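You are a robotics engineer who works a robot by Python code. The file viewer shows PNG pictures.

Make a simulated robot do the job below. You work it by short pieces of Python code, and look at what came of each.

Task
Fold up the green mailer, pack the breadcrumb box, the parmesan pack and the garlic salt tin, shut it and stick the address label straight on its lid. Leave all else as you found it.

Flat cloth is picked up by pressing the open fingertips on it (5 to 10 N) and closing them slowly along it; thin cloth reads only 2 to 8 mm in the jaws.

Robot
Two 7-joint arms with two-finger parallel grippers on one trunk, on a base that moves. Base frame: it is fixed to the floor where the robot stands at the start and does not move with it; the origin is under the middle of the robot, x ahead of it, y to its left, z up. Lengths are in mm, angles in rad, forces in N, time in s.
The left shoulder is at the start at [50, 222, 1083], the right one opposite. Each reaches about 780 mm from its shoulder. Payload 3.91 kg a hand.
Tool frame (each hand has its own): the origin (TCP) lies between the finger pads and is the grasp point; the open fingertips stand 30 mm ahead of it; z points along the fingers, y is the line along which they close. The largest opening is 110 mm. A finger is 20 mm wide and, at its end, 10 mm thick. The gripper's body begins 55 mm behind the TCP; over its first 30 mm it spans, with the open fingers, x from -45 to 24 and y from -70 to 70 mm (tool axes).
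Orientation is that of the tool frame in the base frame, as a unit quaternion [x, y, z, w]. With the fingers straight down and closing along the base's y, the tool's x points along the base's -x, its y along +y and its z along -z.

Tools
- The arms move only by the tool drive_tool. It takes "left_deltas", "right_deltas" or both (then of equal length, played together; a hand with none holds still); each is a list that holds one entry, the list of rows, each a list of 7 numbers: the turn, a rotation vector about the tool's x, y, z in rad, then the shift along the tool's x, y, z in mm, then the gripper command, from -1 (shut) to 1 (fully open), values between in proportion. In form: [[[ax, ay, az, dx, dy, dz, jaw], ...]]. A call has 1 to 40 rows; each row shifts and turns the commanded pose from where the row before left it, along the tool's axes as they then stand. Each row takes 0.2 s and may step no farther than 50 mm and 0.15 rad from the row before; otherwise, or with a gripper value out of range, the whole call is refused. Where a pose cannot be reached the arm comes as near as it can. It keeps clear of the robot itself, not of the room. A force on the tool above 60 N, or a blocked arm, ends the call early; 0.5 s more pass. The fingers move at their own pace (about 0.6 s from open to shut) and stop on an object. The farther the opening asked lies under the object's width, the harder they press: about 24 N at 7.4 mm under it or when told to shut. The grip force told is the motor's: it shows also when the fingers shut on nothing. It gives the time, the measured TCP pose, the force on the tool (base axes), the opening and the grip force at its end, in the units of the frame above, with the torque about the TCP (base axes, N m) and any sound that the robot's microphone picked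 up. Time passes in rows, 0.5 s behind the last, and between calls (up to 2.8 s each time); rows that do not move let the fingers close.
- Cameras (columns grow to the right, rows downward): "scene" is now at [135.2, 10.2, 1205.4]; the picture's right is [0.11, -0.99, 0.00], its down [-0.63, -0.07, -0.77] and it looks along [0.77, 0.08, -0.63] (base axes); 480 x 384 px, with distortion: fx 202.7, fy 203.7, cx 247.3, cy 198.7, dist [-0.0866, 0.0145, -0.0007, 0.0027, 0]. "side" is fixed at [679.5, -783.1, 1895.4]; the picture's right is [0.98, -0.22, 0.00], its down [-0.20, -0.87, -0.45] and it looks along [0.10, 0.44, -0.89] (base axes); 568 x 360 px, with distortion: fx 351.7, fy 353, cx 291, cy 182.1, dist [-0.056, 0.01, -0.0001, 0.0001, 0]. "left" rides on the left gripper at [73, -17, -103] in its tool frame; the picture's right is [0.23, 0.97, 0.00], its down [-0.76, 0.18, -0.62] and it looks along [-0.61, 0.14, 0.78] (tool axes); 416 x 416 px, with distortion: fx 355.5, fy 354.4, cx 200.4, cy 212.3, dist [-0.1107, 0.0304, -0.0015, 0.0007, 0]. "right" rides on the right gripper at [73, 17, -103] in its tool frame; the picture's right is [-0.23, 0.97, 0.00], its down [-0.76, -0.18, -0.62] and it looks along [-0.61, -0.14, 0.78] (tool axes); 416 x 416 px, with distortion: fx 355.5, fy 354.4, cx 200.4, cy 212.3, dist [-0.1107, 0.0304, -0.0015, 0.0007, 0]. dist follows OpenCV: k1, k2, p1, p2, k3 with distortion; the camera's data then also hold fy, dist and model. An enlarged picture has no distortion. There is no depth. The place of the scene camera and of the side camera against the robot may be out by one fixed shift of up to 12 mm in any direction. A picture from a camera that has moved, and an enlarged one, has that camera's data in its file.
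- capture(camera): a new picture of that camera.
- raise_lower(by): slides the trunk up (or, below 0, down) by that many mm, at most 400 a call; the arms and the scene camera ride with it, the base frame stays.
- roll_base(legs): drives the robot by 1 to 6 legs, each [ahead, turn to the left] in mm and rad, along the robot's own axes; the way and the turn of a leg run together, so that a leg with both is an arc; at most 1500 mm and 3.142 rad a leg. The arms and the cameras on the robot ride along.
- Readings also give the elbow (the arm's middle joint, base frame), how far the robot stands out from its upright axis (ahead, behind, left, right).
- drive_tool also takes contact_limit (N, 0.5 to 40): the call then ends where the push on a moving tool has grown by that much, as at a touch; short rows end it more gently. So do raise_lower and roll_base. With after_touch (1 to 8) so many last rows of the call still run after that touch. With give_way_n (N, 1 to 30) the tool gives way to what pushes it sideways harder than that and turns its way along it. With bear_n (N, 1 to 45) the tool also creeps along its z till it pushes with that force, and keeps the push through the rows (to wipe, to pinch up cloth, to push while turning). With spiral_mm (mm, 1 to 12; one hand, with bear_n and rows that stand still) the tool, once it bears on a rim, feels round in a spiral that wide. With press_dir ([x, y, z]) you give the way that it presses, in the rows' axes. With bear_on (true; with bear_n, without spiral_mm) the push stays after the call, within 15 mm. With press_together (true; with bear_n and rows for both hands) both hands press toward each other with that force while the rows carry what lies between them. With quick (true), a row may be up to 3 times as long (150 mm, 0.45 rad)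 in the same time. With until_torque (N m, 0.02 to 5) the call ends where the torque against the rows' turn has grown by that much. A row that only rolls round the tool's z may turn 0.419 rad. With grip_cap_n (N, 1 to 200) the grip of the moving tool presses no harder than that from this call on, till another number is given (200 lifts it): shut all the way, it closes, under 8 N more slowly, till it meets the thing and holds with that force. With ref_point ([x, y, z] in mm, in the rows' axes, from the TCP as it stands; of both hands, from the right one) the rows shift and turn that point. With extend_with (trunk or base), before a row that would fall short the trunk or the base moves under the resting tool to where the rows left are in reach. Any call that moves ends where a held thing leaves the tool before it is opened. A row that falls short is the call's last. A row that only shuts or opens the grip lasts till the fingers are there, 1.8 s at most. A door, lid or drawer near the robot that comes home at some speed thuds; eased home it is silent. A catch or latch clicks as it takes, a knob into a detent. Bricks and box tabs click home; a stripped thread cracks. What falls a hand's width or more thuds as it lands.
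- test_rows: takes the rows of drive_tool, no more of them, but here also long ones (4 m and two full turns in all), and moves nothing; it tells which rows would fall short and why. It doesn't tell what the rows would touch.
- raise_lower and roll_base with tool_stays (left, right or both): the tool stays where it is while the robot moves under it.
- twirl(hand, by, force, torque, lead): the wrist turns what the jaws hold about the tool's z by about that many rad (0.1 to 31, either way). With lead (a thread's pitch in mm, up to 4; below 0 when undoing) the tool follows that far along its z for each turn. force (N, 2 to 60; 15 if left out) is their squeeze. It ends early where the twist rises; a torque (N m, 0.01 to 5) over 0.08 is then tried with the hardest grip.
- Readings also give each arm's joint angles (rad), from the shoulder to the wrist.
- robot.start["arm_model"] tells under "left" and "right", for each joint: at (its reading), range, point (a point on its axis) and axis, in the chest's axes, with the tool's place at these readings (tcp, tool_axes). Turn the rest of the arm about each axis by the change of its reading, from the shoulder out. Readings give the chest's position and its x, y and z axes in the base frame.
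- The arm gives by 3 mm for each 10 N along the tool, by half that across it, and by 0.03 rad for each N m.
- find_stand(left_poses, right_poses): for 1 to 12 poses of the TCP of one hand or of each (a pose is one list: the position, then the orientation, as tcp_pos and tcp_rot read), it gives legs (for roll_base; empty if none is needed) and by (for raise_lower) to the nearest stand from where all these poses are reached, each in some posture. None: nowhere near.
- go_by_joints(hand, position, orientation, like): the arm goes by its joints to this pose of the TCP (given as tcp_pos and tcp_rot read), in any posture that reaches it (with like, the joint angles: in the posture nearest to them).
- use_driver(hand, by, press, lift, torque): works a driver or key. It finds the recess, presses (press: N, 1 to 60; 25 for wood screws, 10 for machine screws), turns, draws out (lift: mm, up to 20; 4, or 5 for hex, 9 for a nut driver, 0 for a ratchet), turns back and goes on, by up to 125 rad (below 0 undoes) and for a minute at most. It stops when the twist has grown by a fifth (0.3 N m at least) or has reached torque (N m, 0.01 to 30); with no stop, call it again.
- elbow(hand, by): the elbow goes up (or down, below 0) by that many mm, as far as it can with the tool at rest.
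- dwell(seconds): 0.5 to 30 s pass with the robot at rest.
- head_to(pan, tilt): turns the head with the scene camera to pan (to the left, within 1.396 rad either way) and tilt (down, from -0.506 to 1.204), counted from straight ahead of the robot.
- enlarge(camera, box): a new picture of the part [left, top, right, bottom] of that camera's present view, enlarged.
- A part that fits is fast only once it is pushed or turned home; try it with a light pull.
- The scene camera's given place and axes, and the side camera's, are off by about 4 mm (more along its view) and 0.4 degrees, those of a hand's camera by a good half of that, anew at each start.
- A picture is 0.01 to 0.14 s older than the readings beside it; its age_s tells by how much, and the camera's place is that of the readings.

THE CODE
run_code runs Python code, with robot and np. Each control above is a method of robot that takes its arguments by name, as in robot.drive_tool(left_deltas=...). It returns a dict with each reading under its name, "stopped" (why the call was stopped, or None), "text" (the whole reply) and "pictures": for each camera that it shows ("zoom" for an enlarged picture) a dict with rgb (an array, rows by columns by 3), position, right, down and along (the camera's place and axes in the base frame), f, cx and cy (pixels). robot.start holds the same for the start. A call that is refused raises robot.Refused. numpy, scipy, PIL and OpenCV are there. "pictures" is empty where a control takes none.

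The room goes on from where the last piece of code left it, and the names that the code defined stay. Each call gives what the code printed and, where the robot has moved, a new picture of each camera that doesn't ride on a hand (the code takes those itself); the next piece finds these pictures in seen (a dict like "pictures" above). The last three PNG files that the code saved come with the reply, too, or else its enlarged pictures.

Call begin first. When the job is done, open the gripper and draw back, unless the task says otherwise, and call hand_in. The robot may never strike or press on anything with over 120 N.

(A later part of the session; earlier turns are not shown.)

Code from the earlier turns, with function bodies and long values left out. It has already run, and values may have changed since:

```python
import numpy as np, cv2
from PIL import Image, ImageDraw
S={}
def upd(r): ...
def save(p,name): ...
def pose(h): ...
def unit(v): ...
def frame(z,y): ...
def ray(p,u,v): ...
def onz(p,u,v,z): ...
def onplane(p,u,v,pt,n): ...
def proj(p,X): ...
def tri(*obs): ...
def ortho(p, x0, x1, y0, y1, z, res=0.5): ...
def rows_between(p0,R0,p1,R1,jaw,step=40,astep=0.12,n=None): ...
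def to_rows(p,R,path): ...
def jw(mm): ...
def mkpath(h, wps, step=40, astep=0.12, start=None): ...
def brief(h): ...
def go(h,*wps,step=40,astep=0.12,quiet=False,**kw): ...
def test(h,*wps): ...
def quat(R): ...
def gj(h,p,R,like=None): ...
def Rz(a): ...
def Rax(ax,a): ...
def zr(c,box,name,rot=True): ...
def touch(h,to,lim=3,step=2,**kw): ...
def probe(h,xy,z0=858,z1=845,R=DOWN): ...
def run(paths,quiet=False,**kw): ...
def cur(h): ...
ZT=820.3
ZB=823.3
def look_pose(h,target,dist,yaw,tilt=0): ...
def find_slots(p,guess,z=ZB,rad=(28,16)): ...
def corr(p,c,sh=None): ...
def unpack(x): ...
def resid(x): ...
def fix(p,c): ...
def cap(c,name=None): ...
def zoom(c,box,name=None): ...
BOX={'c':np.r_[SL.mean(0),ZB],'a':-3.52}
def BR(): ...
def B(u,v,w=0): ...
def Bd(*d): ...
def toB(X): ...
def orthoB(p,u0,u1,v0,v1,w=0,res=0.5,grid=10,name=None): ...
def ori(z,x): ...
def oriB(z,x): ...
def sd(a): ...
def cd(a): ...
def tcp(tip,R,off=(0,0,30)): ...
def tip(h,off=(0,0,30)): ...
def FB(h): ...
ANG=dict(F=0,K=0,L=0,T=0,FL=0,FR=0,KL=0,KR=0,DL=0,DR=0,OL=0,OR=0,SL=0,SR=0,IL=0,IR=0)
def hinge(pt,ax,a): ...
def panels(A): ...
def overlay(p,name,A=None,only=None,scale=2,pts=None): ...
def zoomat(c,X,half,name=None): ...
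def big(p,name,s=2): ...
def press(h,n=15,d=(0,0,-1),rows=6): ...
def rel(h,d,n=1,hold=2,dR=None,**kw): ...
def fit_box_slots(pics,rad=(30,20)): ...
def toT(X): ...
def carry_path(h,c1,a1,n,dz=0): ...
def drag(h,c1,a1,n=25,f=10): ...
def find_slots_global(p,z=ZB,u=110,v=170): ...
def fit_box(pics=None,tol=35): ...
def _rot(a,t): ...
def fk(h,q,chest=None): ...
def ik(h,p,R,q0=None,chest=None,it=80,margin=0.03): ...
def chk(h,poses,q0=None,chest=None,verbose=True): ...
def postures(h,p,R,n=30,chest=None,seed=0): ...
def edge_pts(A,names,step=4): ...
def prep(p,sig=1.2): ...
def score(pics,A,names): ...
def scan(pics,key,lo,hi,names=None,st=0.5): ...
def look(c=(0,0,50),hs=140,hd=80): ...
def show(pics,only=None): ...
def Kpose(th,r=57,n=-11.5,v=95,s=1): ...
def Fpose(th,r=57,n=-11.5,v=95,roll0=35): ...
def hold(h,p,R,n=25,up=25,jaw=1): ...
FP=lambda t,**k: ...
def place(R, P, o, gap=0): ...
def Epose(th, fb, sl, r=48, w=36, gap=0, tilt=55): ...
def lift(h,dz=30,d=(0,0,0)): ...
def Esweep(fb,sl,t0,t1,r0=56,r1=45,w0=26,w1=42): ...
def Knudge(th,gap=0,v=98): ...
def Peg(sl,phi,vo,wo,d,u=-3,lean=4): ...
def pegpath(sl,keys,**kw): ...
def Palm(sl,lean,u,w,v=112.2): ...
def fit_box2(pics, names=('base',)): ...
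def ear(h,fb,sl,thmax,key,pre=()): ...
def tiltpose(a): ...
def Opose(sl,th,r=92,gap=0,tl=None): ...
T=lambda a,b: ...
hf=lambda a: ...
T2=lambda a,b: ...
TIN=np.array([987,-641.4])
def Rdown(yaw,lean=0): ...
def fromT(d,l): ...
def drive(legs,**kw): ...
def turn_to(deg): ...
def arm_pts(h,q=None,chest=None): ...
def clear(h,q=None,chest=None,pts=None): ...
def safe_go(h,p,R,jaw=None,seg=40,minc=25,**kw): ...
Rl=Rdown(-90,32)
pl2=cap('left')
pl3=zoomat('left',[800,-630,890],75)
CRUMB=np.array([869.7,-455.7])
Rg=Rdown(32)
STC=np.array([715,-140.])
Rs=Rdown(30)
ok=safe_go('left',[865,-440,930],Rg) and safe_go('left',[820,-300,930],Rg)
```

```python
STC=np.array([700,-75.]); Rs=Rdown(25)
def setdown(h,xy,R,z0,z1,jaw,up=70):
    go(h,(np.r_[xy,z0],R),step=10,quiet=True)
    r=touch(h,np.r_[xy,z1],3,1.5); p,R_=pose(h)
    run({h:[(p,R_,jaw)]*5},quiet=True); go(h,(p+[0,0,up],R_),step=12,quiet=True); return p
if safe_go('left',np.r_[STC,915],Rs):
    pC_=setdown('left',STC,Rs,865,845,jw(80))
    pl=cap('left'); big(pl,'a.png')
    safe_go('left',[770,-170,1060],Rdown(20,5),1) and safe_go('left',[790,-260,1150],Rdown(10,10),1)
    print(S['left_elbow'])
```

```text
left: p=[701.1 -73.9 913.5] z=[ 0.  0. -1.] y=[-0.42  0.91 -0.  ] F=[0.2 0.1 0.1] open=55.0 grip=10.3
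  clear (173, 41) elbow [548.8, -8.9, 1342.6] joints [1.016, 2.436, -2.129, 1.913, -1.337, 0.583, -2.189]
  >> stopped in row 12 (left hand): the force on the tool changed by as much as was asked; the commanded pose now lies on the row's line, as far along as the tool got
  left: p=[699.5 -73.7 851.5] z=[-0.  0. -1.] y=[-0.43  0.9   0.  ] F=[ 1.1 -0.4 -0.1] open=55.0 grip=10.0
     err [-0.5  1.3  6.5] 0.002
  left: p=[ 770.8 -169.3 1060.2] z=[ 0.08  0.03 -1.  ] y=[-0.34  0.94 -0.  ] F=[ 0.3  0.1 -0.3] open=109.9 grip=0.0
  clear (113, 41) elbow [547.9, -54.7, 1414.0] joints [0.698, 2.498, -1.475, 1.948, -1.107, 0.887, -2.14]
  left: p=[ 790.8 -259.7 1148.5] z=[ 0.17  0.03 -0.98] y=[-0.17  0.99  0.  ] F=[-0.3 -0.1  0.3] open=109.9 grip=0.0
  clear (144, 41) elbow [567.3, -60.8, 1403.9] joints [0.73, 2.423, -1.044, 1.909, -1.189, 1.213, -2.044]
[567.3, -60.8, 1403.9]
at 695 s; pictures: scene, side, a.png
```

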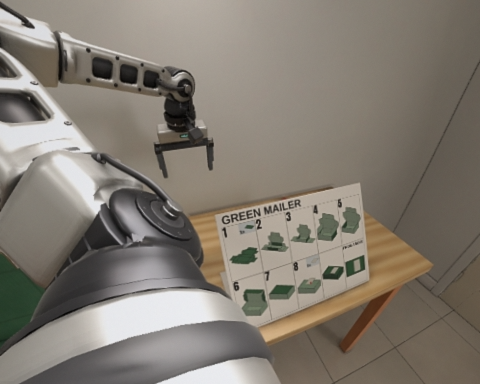

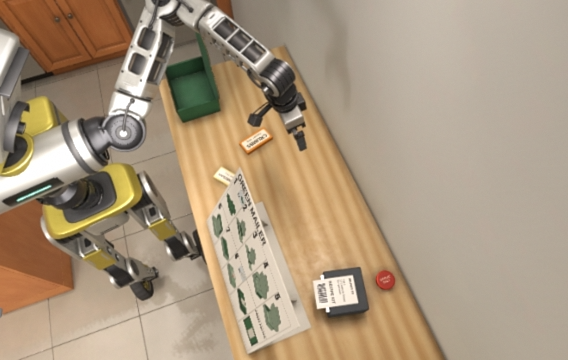

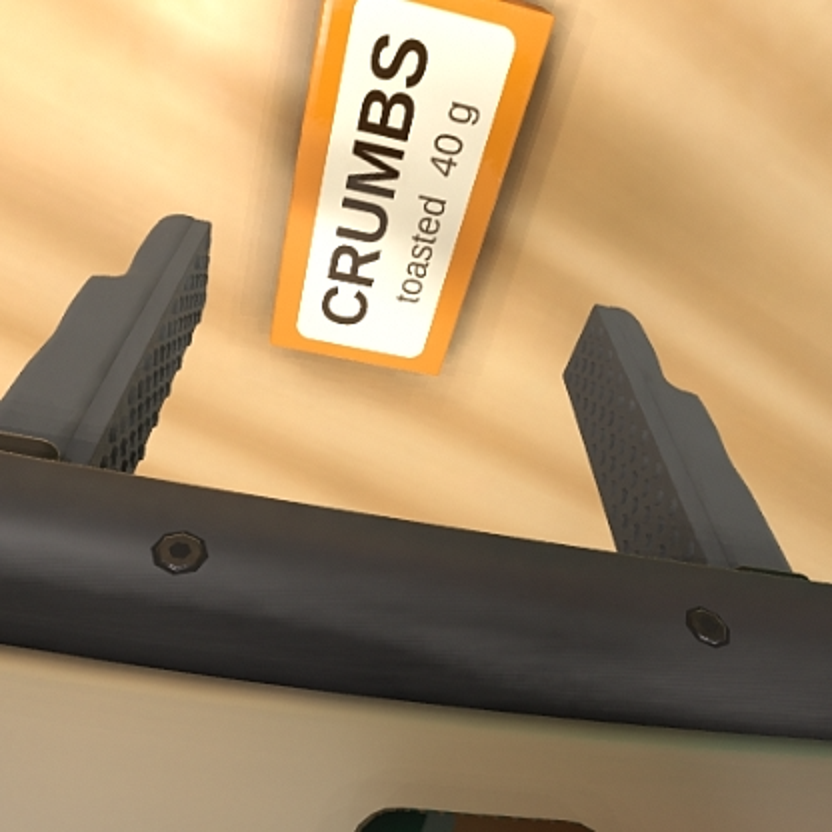

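```python
drive([[310,0]]); print(clear('left'))
Rt=Rdown(8,12)
ok=safe_go('left',[935,-645,1030],Rt,jw(85))
pl=cap('left'); big(pl,'a.png'); Image.fromarray(ortho(pl,900,1080,-730,-550,836,0.25)).save('b.png')
chk('left',[(tcp(np.r_[TIN,825],Rt),Rt)])
```

```text
base 253.9 -551.9 -74.2 T [-225.43 -830.93] None []
(160, 41)
  left: p=[ 937.1 -643.8 1032.9] z=[ 0.21  0.03 -0.98] y=[-0.14  0.99 -0.  ] F=[ 0.3  0.  -0.3] open=84.7 grip=0.0
  clear (127, 41) elbow [743.0, -430.4, 1331.1] joints [0.494, 1.967, -0.951, 1.644, -1.443, 1.073, -1.874]
[ 0.42  1.51 -1.11  1.17 -1.56  0.83 -1.99] err 0.2 0.000 elbow [ 775. -484. 1210.] wrist [ 942. -648. 1040.]
at 703 s; pictures: scene, side, a.png, b.png
```

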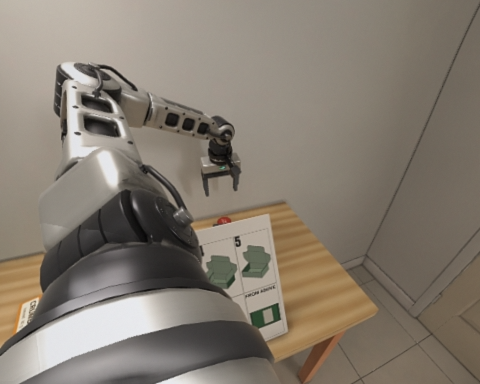

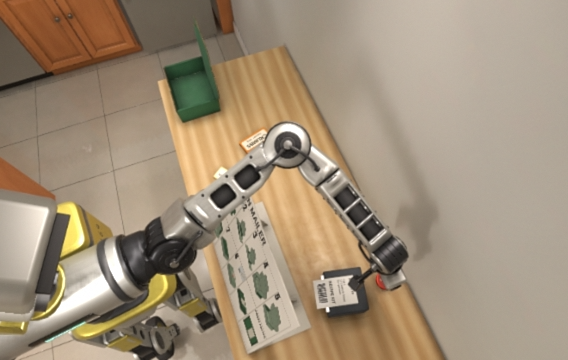

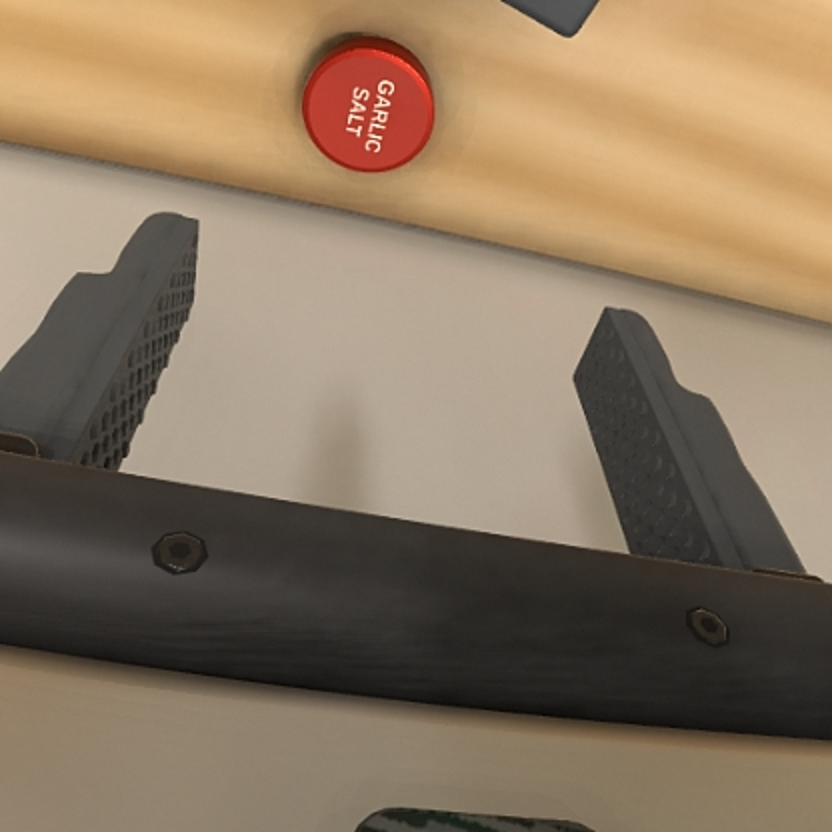

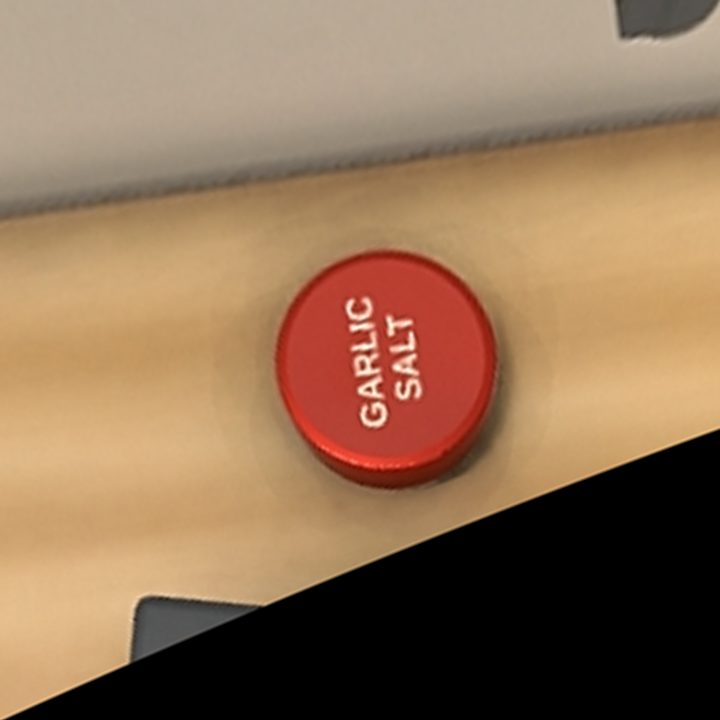

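```python
TIN=np.array([989.5,-646.]); pg=tcp(np.r_[TIN+[0.5,0],824.5],Rt)
if safe_go('left',pg+[-6,0,75],Rt,jw(80)):
    go('left',(pg+[0,0,30],Rt),step=10); big(cap('left'),'a.png'); print(clear('left'))
    r=go('left',(pg,Rt),step=4,contact_limit=5)
    p,R=pose('left'); run({'left':[(p,R,-1)]*8},grip_cap_n=14)
    go('left',(p+[-4,0,30],R),step=6); big(cap('left'),'b.png'); print(clear('left'))
```

```text
left: p=[ 976.8 -647.1  930. ] z=[ 0.2   0.03 -0.98] y=[-0.14  0.99  0.  ] F=[ 0.4 -0.1 -0.1] open=79.8 grip=0.1
  clear (103, 7) elbow [770.7, -464.7, 1256.0] joints [0.415, 1.679, -0.993, 1.333, -1.524, 0.956, -1.967]
  left: p=[ 984.3 -648.   883. ] z=[ 0.21  0.03 -0.98] y=[-0.14  0.99 -0.  ] F=[ 0.7 -0.1 -0.7] open=79.8 grip=0.1
(82, 7)
  left: p=[ 984.9 -645.8  852.9] z=[ 0.21  0.03 -0.98] y=[-0.14  0.99 -0.  ] F=[-0.6  0.3  0. ] open=79.8 grip=0.1
  left: p=[ 984.8 -646.3  852.7] z=[ 0.21  0.03 -0.98] y=[-0.13  0.99  0.  ] F=[0.5 0.6 1.1] open=54.4 grip=13.6
  left: p=[ 980.7 -644.8  884.7] z=[ 0.21  0.03 -0.98] y=[-0.14  0.99 -0.  ] F=[ 0.5  0.2 -1.5] open=54.4 grip=14.0
(85, 7)
at 714 s; pictures: scene, side, a.png, b.png
```

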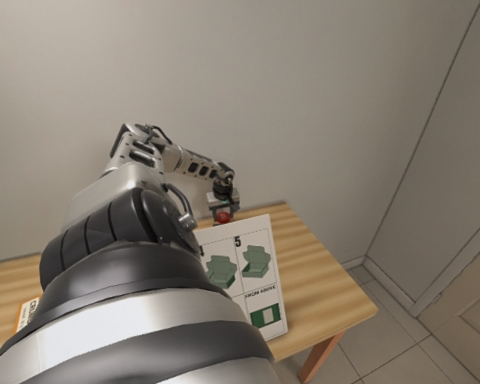

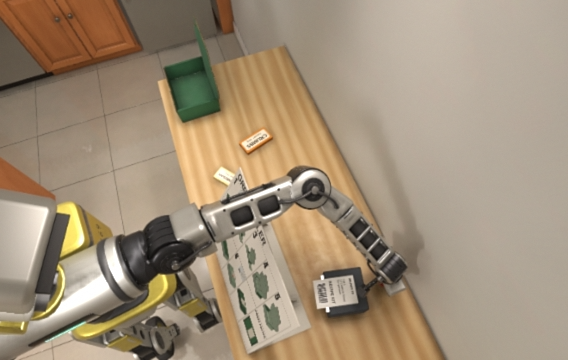

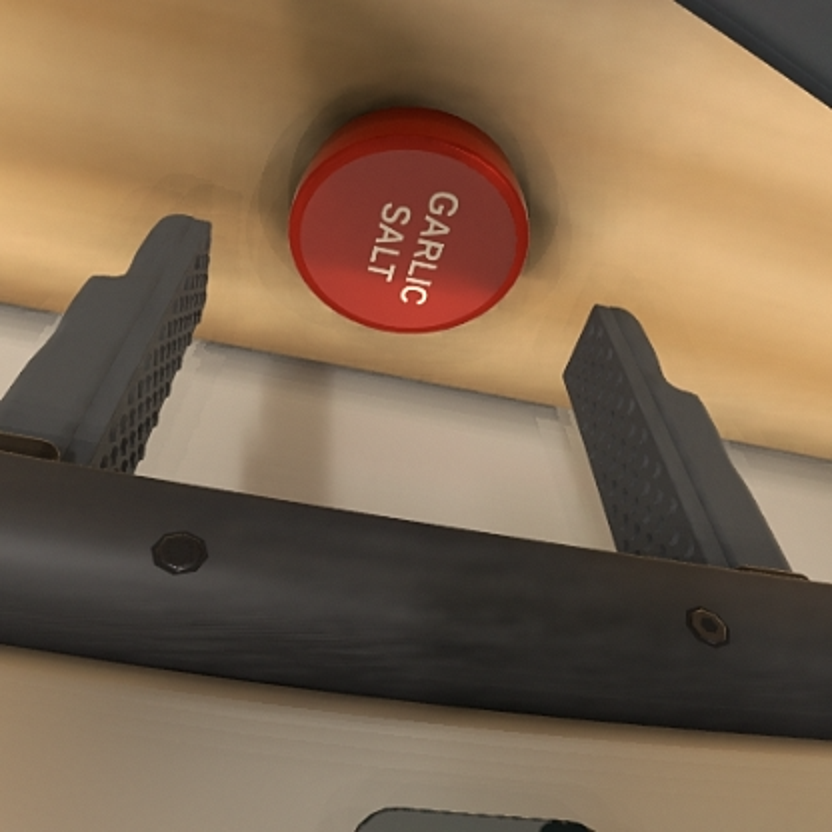

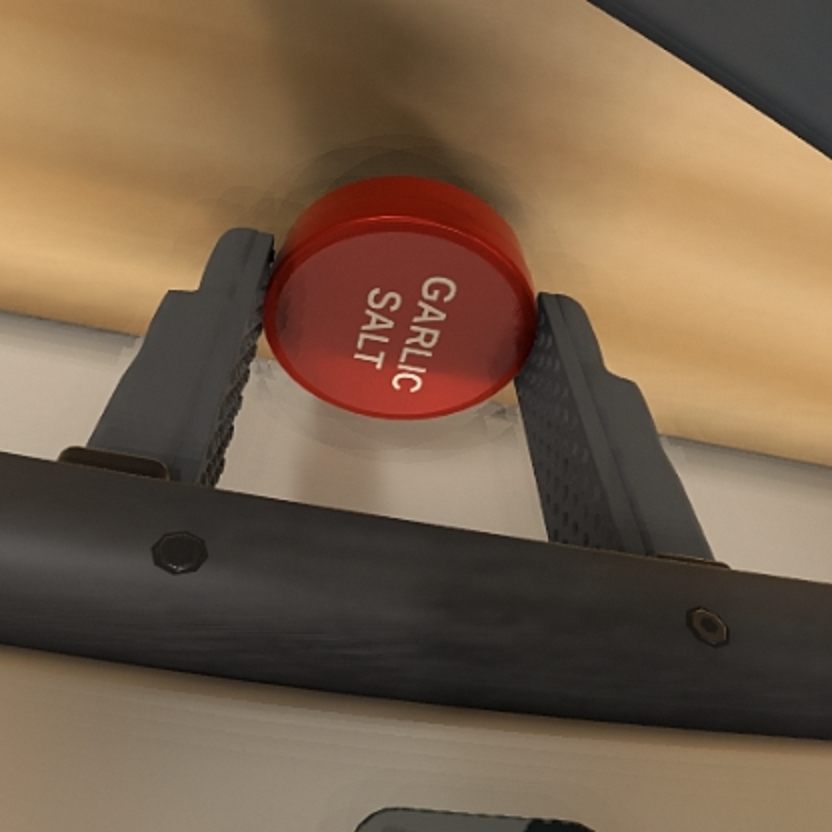

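```python
ok=safe_go('left',[960,-645,1000],Rt) and safe_go('left',[880,-640,1175],Rt) and safe_go('left',[730,-640,1180],Rdown(-30,12))
if ok:
    drive([[-650,0]]); print(S['left_elbow'],S['left_opening'])
    turn_to(6); drive([[70,0]]); brief('left'); brief('right')
    upd(robot.head_to(pan=0.0,tilt=0.85))
```

```text
left: p=[ 961.4 -645.1  999.2] z=[ 0.21  0.03 -0.98] y=[-0.14  0.99  0.  ] F=[-0.4  0.7 -0.2] open=54.4 grip=14.1
  clear (128, 6) elbow [757.8, -441.7, 1303.2] joints [0.469, 1.848, -0.96, 1.496, -1.477, 1.049, -1.932]
  left: p=[ 880.5 -638.9 1175.1] z=[ 0.21  0.03 -0.98] y=[-0.14  0.99 -0.  ] F=[-0.3  0.7 -0.6] open=54.4 grip=14.4
  clear (169, 3) elbow [696.1, -398.9, 1389.0] joints [0.583, 2.232, -0.712, 1.813, -1.253, 1.368, -1.869]
  left: p=[ 729.9 -640.2 1180.3] z=[ 0.18 -0.1  -0.98] y=[ 0.5   0.87 -0.  ] F=[-0.3 -0.6 -0.1] open=54.4 grip=14.1
  clear (136, 36) elbow [655.8, -336.1, 1365.9] joints [0.951, 2.347, -0.705, 2.351, -1.171, 1.417, -2.168]
base 74.2 72.2 -74.2 T [-315.4  -187.73] None []
[475.9, 296.3, 1365.6] 54.4
base 78.4 75.3 6.5 T [-310.8  -185.26] None []
base 146.6 81.2 6.5 T [-242.45 -189.02] None []
  left: p=[ 310.6  535.8 1179.1] z=[ 0.13  0.16 -0.98] y=[-0.78  0.63 -0.  ] F=[-0.7  0.5 -1. ] open=54.4 grip=13.6
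  right: p=[ 452.3 -110.7 1176.8] z=[ 0.25  0.   -0.97] y=[-0.02  1.   -0.  ] F=[0.2 0.3 0.3] open=109.7 grip=0.1
at 737 s; pictures: scene, side
```

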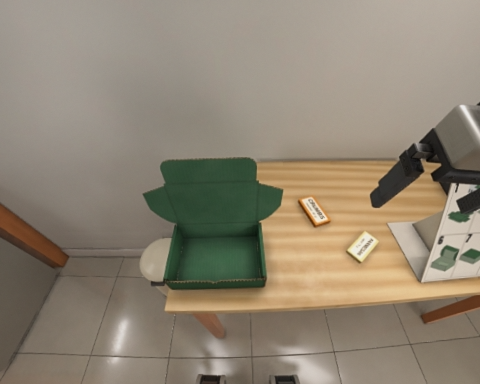

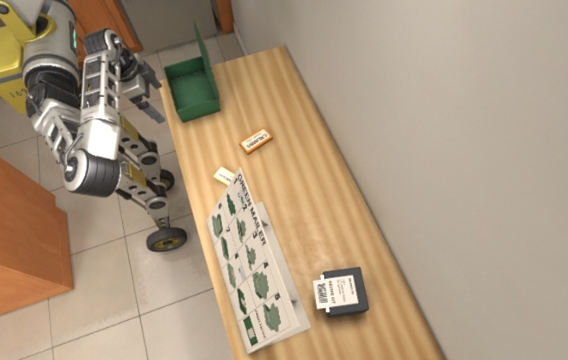

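```python
r=upd(robot.raise_lower(by=-120)); print(S['chest position'])
pics=look((0,0,40),100,55); fit_box2(pics,['OL','OR','IL','IR']); show(pics,only=['OL','OR','IL','IR','F','K','base'])
go('right',(*Palm(-1,6,-5,110),jw(28)),step=20,astep=0.08)
go('right',(*Palm(-1,6,-5,75),jw(28)),step=10,quiet=True); go('right',(*Palm(-1,6,-5,20),jw(28)),step=6,contact_limit=5)
p,R=pose('right'); run({'right':[(p,R,-1)]*7},grip_cap_n=14)
c1=np.array([555,170.]); path=carry_path('right',c1,6.5,18,dz=0.3); run({'right':path+[path[-1]]*2}); BOX['c']=np.r_[c1,ZB]; BOX['a']=6.5
p,R=pose('right'); run({'right':[(p,R,jw(28))]*4},quiet=True); go('right',(p+[0,0,100],R),step=12,quiet=True)
go('right',([640,-70,1000],Rdown(25,5),jw(85)),step=20)
pics=look((0,0,40),100,55); fit_box2(pics,['OL','OR','IL','IR']); show(pics,only=['OL','OR','IL','IR','F','K','base'])
pr=cap('right'); Image.fromarray(ortho(pr,520,790,-270,10,835.5,0.3)).save('c.png')
```

```text
[149.9, 80.8, 1120.1]
box [500.08 196.39 823.3 ] 8.899541909777293 0.504704520864631
  right: p=[509.8  83.3 963.5] z=[ 0.11  0.01 -0.99] y=[-0.15  0.99 -0.01] F=[-0.1  1.3 -1.1] open=28.6 grip=0.0
  right: p=[510.2  83.7 873.2] z=[ 0.1   0.02 -0.99] y=[-0.16  0.99  0.01] F=[0.3 1.  0.1] open=28.6 grip=0.1
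  right: p=[510.2  84.  872.8] z=[ 0.1   0.02 -0.99] y=[-0.16  0.99  0.  ] F=[ 0.1 -0.3 -0.3] open=9.1 grip=15.4
  right: p=[559.9  57.4 872. ] z=[ 0.1   0.02 -0.99] y=[-0.12  0.99  0.  ] F=[-1.3  0.6  2.5] open=9.1 grip=15.2
  right: p=[641.3 -71.  996.9] z=[ 0.08  0.04 -1.  ] y=[-0.42  0.91 -0.  ] F=[-0.3 -0.3 -0.2] open=85.2 grip=0.0
     err [ 1.3 -1.  -3.1] 0.004
box [554.16 169.87 823.3 ] 7.286196272830587 0.3500314783468192
at 757 s; pictures: scene, side, a.png, b.png, c.png
```

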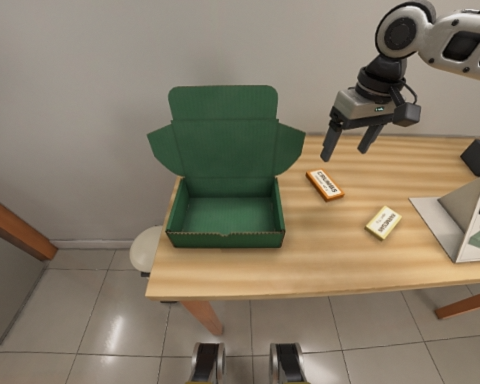

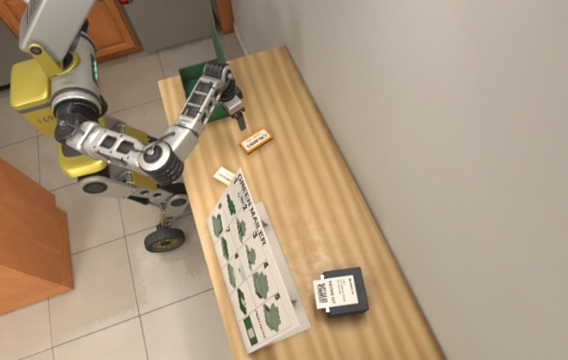

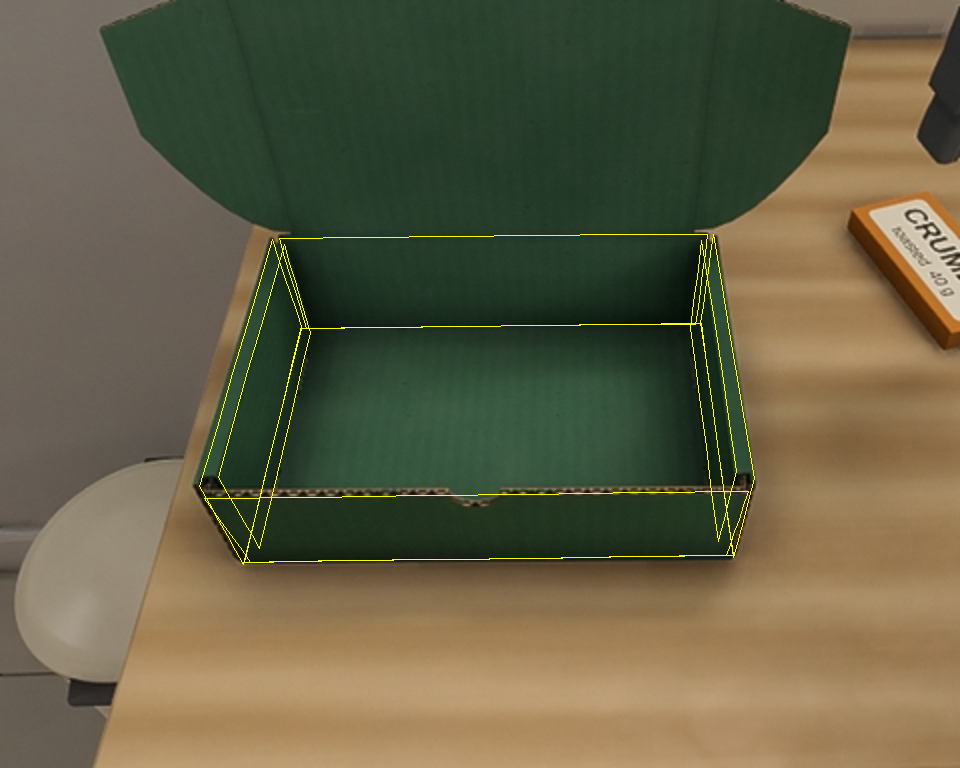

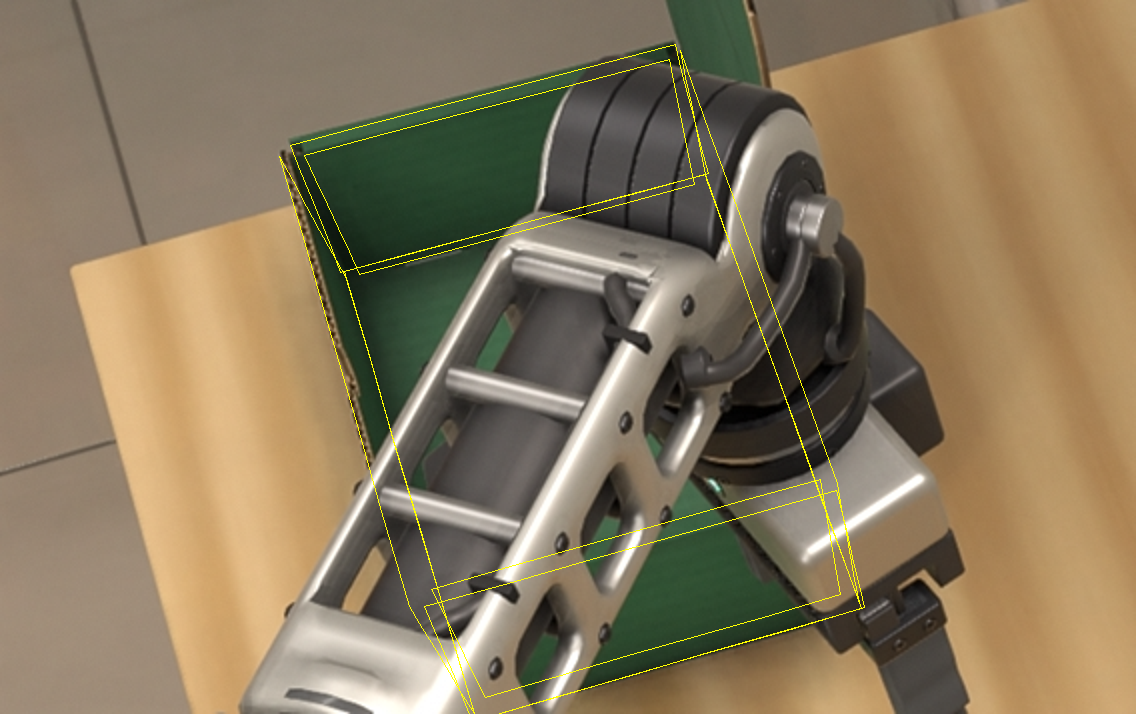

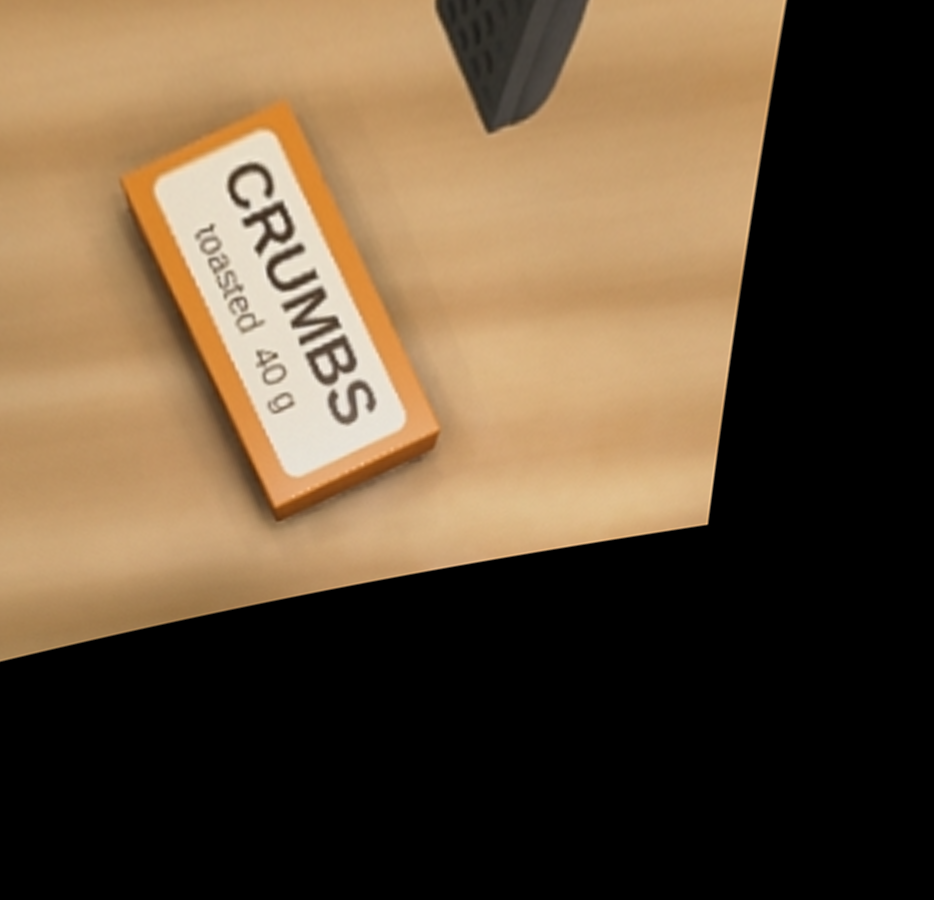

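```python
import inspect
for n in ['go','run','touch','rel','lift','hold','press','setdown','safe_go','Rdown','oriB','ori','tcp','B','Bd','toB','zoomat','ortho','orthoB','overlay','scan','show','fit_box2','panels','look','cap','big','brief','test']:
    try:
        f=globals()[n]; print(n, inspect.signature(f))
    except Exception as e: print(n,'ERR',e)
print(ANG); print(BOX)
brief()
```

```text
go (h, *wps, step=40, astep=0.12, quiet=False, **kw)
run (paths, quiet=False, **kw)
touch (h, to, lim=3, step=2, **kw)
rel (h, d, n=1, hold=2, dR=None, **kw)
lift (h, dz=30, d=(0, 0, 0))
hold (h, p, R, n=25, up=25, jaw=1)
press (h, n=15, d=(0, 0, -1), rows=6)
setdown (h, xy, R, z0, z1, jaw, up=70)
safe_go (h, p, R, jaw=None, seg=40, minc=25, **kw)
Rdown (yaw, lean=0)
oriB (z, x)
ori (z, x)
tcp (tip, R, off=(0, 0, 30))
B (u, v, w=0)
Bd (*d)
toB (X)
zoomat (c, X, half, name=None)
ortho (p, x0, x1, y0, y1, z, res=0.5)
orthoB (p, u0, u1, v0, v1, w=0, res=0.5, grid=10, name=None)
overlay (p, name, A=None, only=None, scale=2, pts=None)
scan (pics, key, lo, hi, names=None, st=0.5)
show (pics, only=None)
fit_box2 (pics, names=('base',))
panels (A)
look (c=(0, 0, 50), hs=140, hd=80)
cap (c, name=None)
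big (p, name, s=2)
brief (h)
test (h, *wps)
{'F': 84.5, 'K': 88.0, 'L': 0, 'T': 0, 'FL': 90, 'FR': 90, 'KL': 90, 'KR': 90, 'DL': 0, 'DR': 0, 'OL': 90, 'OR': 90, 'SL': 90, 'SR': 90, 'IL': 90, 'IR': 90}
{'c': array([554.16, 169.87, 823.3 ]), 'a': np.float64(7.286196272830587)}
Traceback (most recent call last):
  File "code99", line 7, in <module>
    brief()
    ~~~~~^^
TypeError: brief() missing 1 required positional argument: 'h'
at 757 s; pictures: none, as the robot has not moved
```

```python
brief('left'); brief('right')
import dis
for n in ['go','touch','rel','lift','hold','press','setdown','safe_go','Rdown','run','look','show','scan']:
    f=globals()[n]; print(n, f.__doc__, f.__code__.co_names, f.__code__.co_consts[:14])
p=cap('scene'); big(p,'scene.png',2)
q=cap('side'); big(q,'side.png',2)
r=cap('right'); big(r,'right.png',2)
```

```text
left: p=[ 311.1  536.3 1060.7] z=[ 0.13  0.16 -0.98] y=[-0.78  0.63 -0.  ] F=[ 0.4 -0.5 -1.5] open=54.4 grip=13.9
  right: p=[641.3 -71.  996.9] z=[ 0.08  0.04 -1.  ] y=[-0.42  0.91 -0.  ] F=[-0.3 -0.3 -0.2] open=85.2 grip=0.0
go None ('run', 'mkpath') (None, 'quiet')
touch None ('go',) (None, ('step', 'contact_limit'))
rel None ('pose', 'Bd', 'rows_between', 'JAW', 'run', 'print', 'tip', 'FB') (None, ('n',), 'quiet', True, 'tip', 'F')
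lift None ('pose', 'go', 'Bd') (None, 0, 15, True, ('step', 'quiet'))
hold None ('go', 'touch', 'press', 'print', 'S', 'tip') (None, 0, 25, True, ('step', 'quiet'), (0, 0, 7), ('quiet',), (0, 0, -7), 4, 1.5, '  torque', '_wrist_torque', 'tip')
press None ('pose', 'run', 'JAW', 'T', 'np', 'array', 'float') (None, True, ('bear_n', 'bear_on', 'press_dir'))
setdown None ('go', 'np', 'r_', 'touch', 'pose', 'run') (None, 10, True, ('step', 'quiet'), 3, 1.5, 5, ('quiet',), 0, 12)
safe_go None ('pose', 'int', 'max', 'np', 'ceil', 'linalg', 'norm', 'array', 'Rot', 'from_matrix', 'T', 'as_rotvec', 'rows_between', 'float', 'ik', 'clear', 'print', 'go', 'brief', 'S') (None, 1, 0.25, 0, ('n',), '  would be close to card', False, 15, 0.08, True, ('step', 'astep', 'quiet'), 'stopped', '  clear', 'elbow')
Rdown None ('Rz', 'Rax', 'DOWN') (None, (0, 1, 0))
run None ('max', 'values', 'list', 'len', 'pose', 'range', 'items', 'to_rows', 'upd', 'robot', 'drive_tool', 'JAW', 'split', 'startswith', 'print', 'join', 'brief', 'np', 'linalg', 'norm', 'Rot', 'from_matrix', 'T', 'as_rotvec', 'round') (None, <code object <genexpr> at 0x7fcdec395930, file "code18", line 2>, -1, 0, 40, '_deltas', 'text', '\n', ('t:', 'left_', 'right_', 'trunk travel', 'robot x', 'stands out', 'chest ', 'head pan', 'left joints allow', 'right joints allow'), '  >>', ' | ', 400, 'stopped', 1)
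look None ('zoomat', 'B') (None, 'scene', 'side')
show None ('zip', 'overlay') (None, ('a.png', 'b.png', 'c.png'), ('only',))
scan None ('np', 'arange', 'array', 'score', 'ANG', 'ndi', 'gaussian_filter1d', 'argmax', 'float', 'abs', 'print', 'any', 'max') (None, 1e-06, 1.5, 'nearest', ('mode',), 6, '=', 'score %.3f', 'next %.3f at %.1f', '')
at 757 s; pictures: scene.png, side.png, right.png
```

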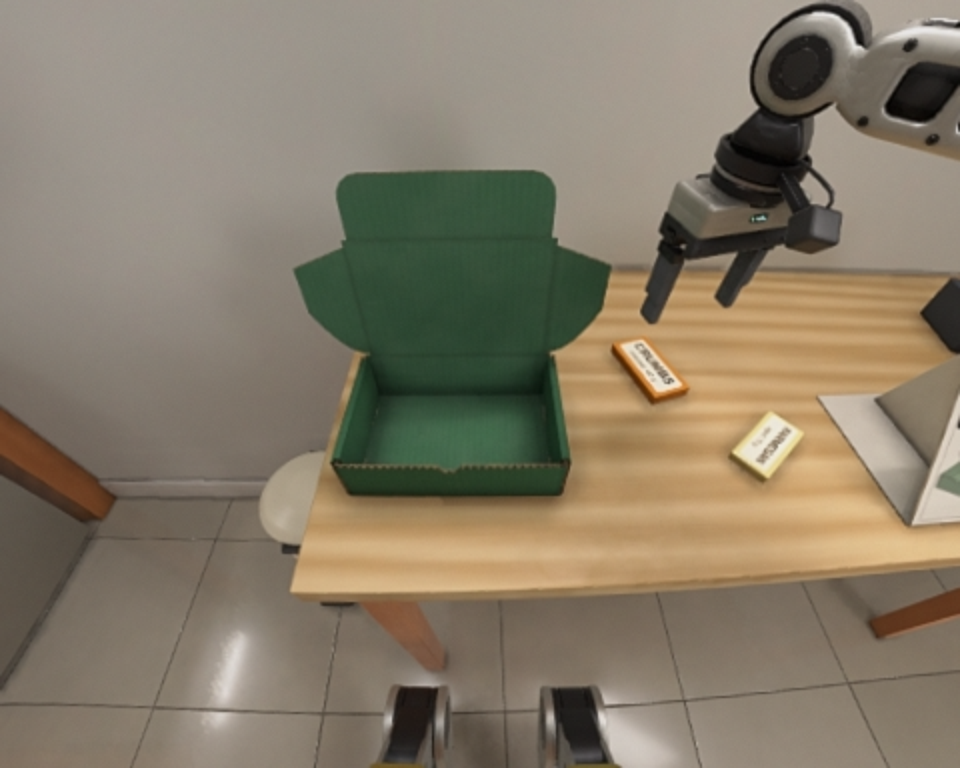

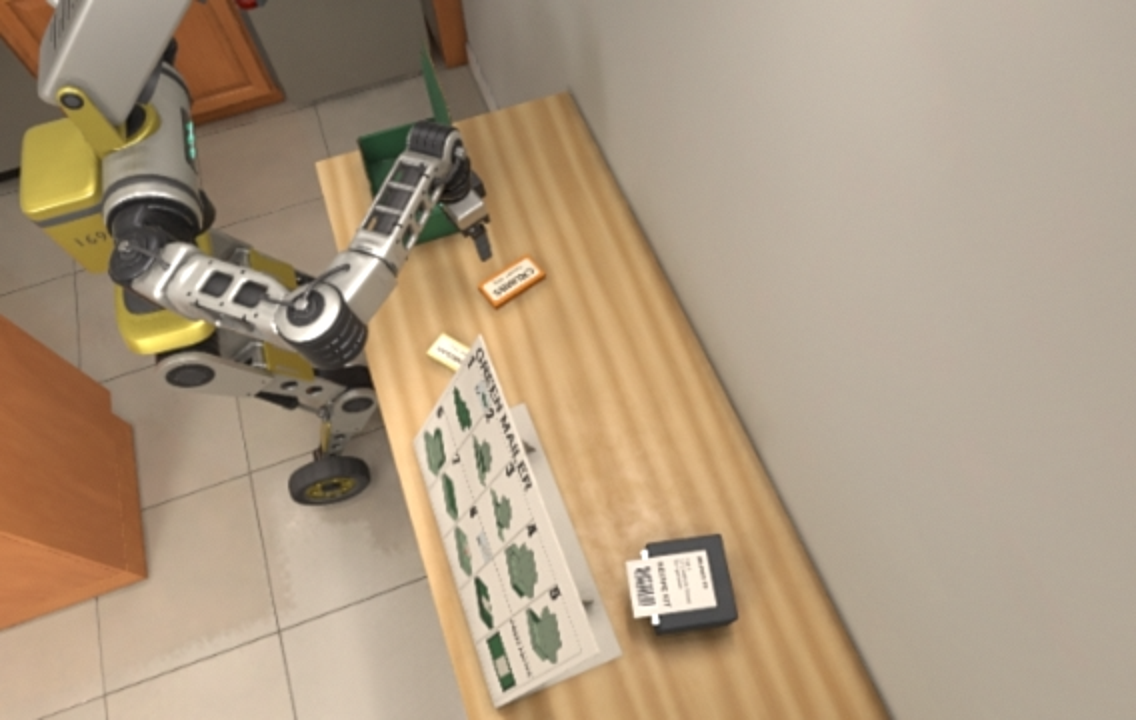

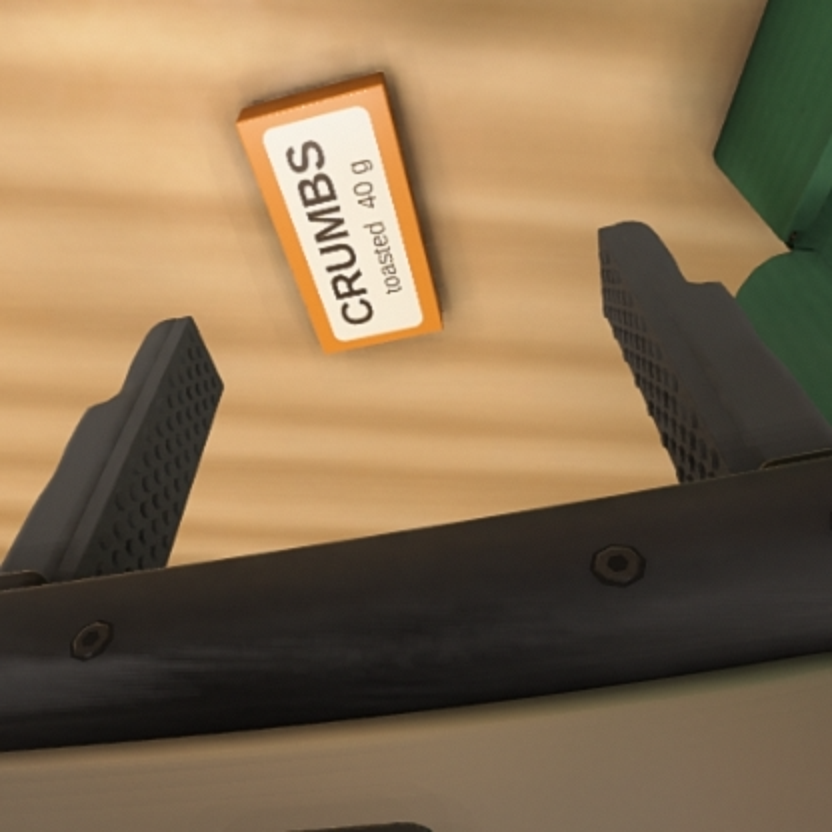

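```python
from PIL import Image
o=ortho(r,620,780,-160,0,ZT+15,res=0.25)
print(type(o), getattr(o,'shape',None))
for px in [(236,122),(381,82),(442,330),(325,353)]:
    print(onz(r,(px[0]/2-0.25,px[1]/2-0.25),ZT+15))
```

```text
<class 'numpy.ndarray'> (640, 640, 3)
Traceback (most recent call last):
  File "code101", line 5, in <module>
    print(onz(r,(px[0]/2-0.25,px[1]/2-0.25),ZT+15))
          ~~~^^^^^^^^^^^^^^^^^^^^^^^^^^^^^^^^^^^^^
TypeError: onz() missing 1 required positional argument: 'z'
at 757 s; pictures: none, as the robot has not moved
```

```python
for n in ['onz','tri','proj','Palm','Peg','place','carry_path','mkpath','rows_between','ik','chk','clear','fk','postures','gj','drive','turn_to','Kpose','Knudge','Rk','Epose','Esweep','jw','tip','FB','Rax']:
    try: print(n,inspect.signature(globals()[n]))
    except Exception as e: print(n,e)
C=np.array([onz(r,px[0]/2-0.25,px[1]/2-0.25,ZT+15) for px in [(236,122),(381,82),(442,330),(325,353)]])
print(C.round(1), C.mean(0))
d=(C[3]-C[0])+(C[2]-C[1]); print(np.degrees(np.arctan2(d[1],d[0])), np.linalg.norm(d)/2)
```

```text
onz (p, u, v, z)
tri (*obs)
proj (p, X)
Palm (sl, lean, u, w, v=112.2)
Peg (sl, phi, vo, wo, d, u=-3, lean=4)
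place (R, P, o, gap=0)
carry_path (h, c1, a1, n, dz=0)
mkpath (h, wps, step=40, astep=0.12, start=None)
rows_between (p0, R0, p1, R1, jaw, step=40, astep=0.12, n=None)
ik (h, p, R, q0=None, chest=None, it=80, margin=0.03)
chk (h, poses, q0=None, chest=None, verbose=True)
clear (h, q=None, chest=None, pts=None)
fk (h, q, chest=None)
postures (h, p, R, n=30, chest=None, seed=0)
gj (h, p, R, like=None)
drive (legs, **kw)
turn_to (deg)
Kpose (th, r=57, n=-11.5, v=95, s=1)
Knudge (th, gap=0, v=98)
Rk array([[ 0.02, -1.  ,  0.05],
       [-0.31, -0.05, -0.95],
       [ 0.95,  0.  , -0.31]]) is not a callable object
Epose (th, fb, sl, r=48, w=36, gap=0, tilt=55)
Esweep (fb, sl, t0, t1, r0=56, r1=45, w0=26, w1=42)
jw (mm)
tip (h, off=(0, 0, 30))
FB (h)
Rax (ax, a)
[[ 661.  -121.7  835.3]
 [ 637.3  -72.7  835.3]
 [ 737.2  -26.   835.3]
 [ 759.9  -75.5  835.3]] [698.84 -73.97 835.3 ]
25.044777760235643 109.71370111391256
at 757 s; pictures: none, as the robot has not moved
```

```python
R=Rdown(25,6)
c=np.array([698.8,-74.0])
tp=lambda z: tcp(np.r_[c,z],R)
go('right',(tp(ZT+45),R,jw(78)),step=25,quiet=True)
go('right',(tp(ZT+22),R,jw(78)),step=12,quiet=True); brief('right')
touch('right',(tp(ZT+3.0),R,jw(78)),lim=4,step=4)
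print('tip',tip('right'))
go('right',(tp(ZT+3.0),R,-1,6),grip_cap_n=12)
p0,_=pose('right')
```

```text
right: p=[697.3 -74.3 872.1] z=[ 0.1   0.05 -0.99] y=[-0.43  0.9  -0.  ] F=[ 0.3 -0.2  0.2] open=78.4 grip=0.0
Traceback (most recent call last):
  File "code103", line 6, in <module>
    touch('right',(tp(ZT+3.0),R,jw(78)),lim=4,step=4)
    ~~~~~^^^^^^^^^^^^^^^^^^^^^^^^^^^^^^^^^^^^^^^^^^^^
  File "code15", line 4, in touch
    r=go(h,(to,),step=step,contact_limit=lim,**kw); return r
ValueError: setting an array element with a sequence. The requested array has an inhomogeneous shape after 1 dimensions. The detected shape was (3,) + inhomogeneous part.
at 761 s; pictures: scene, side
```

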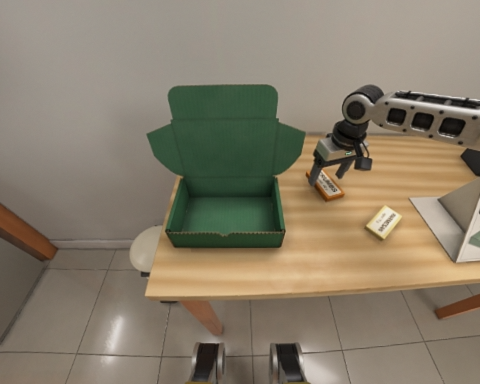

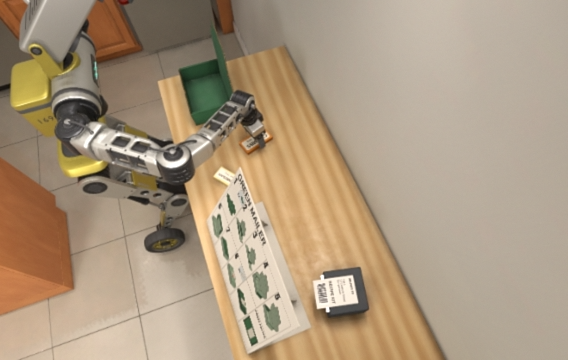

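```python
go('right',(tp(ZT+3.0),R,jw(78)),contact_limit=4,step=4)
print('tip',tip('right'))
go('right',(tp(ZT+3.0),R,-1,6),grip_cap_n=12)
p0,_=pose('right'); print(p0)
```

```text
right: p=[694.9 -74.7 852.4] z=[ 0.09  0.05 -0.99] y=[-0.42  0.91  0.  ] F=[ 0.8 -0.2 -0.3] open=78.4 grip=0.0
tip [ 111.45 -259.4    -0.75]
  right: p=[696.7 -75.8 852.1] z=[ 0.1   0.05 -0.99] y=[-0.43  0.9   0.  ] F=[-0.2  0.  -0.2] open=54.8 grip=10.7
[696.7 -75.8 852.1]
at 763 s; pictures: scene, side
```

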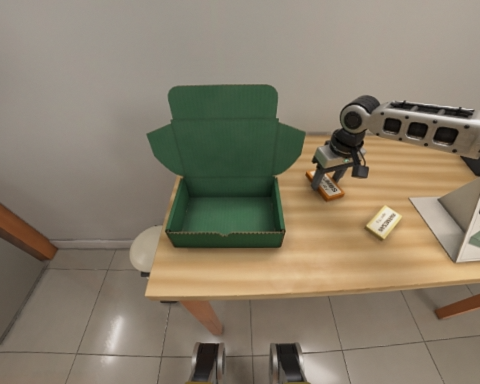

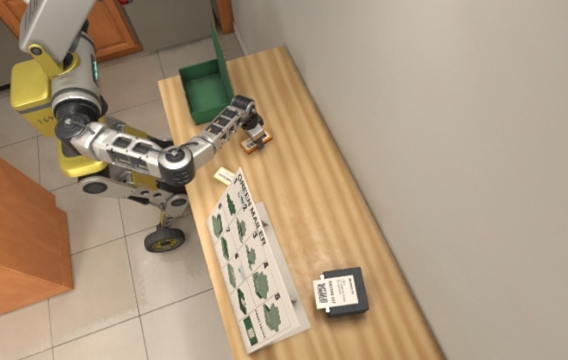

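```python
BOX['a']=7.0
go('right',(p0+[0,0,25],R,-1),step=10,quiet=True)
go('right',(p0+[-20,-10,115],R,-1),step=25,quiet=True)
R2=Rdown(7.0,6)
go('right',(tcp(B(8,-240,115),R2),R2,-1),(tcp(B(8,-56,115),R2),R2,-1),step=25)
r=cap('right'); big(r,'right.png',2)
look()
```

```text
right: p=[566.4 113.8 966.8] z=[ 0.11  0.01 -0.99] y=[-0.13  0.99 -0.  ] F=[ 0.  -0.2 -0.1] open=54.8 grip=10.3
at 768 s; pictures: scene, side, right.png
```

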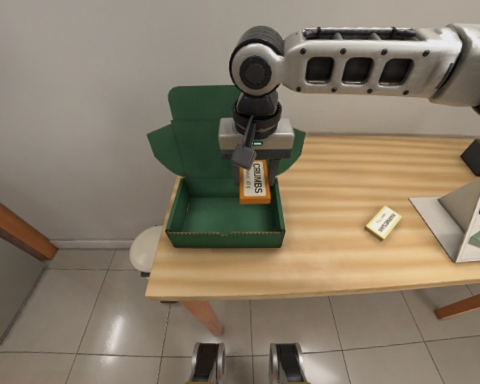

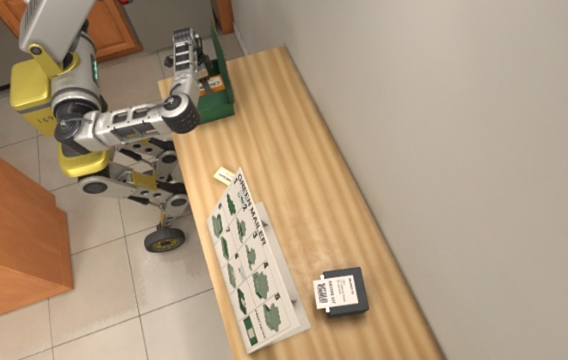

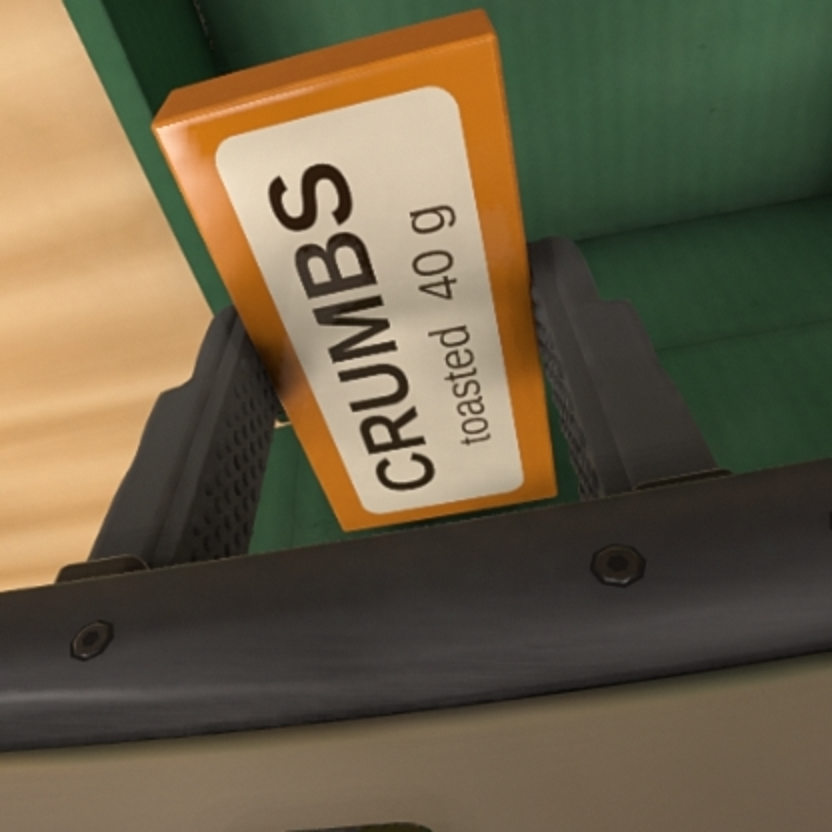

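```python
tb=lambda u,v,w,R: tcp(B(u,v,w),R)
go('right',(tb(6,-53,80,R2),R2,-1),step=15,quiet=True)
go('right',(tb(6,-53,14,R2),R2,-1),step=8,contact_limit=4)
go('right',(tb(6,-53,-2,R2),R2,-1),step=1.5,contact_limit=3)
print(tip('right'),FB('right'))
```

```text
right: p=[564.4 115.5 868.1] z=[ 0.11  0.01 -0.99] y=[-0.12  0.99  0.  ] F=[ 0.2  0.7 -0.2] open=54.8 grip=10.1
     err [ 0.94 -2.11  0.96] 0.004
  >> stopped in row 11 (right hand): the force on the tool changed by as much as was asked; the commanded pose now lies on the row's line, as far along as the tool got
  right: p=[562.5 117.4 854.1] z=[ 0.1   0.01 -0.99] y=[-0.12  0.99  0.  ] F=[-0.1 -0.4 -0.3] open=54.8 grip=10.4
     err [-0.96 -0.21  2.96] 0.002
[  5.01 -53.04   0.96] [-0.15 -0.38 -0.3 ]
at 775 s; pictures: scene, side
```

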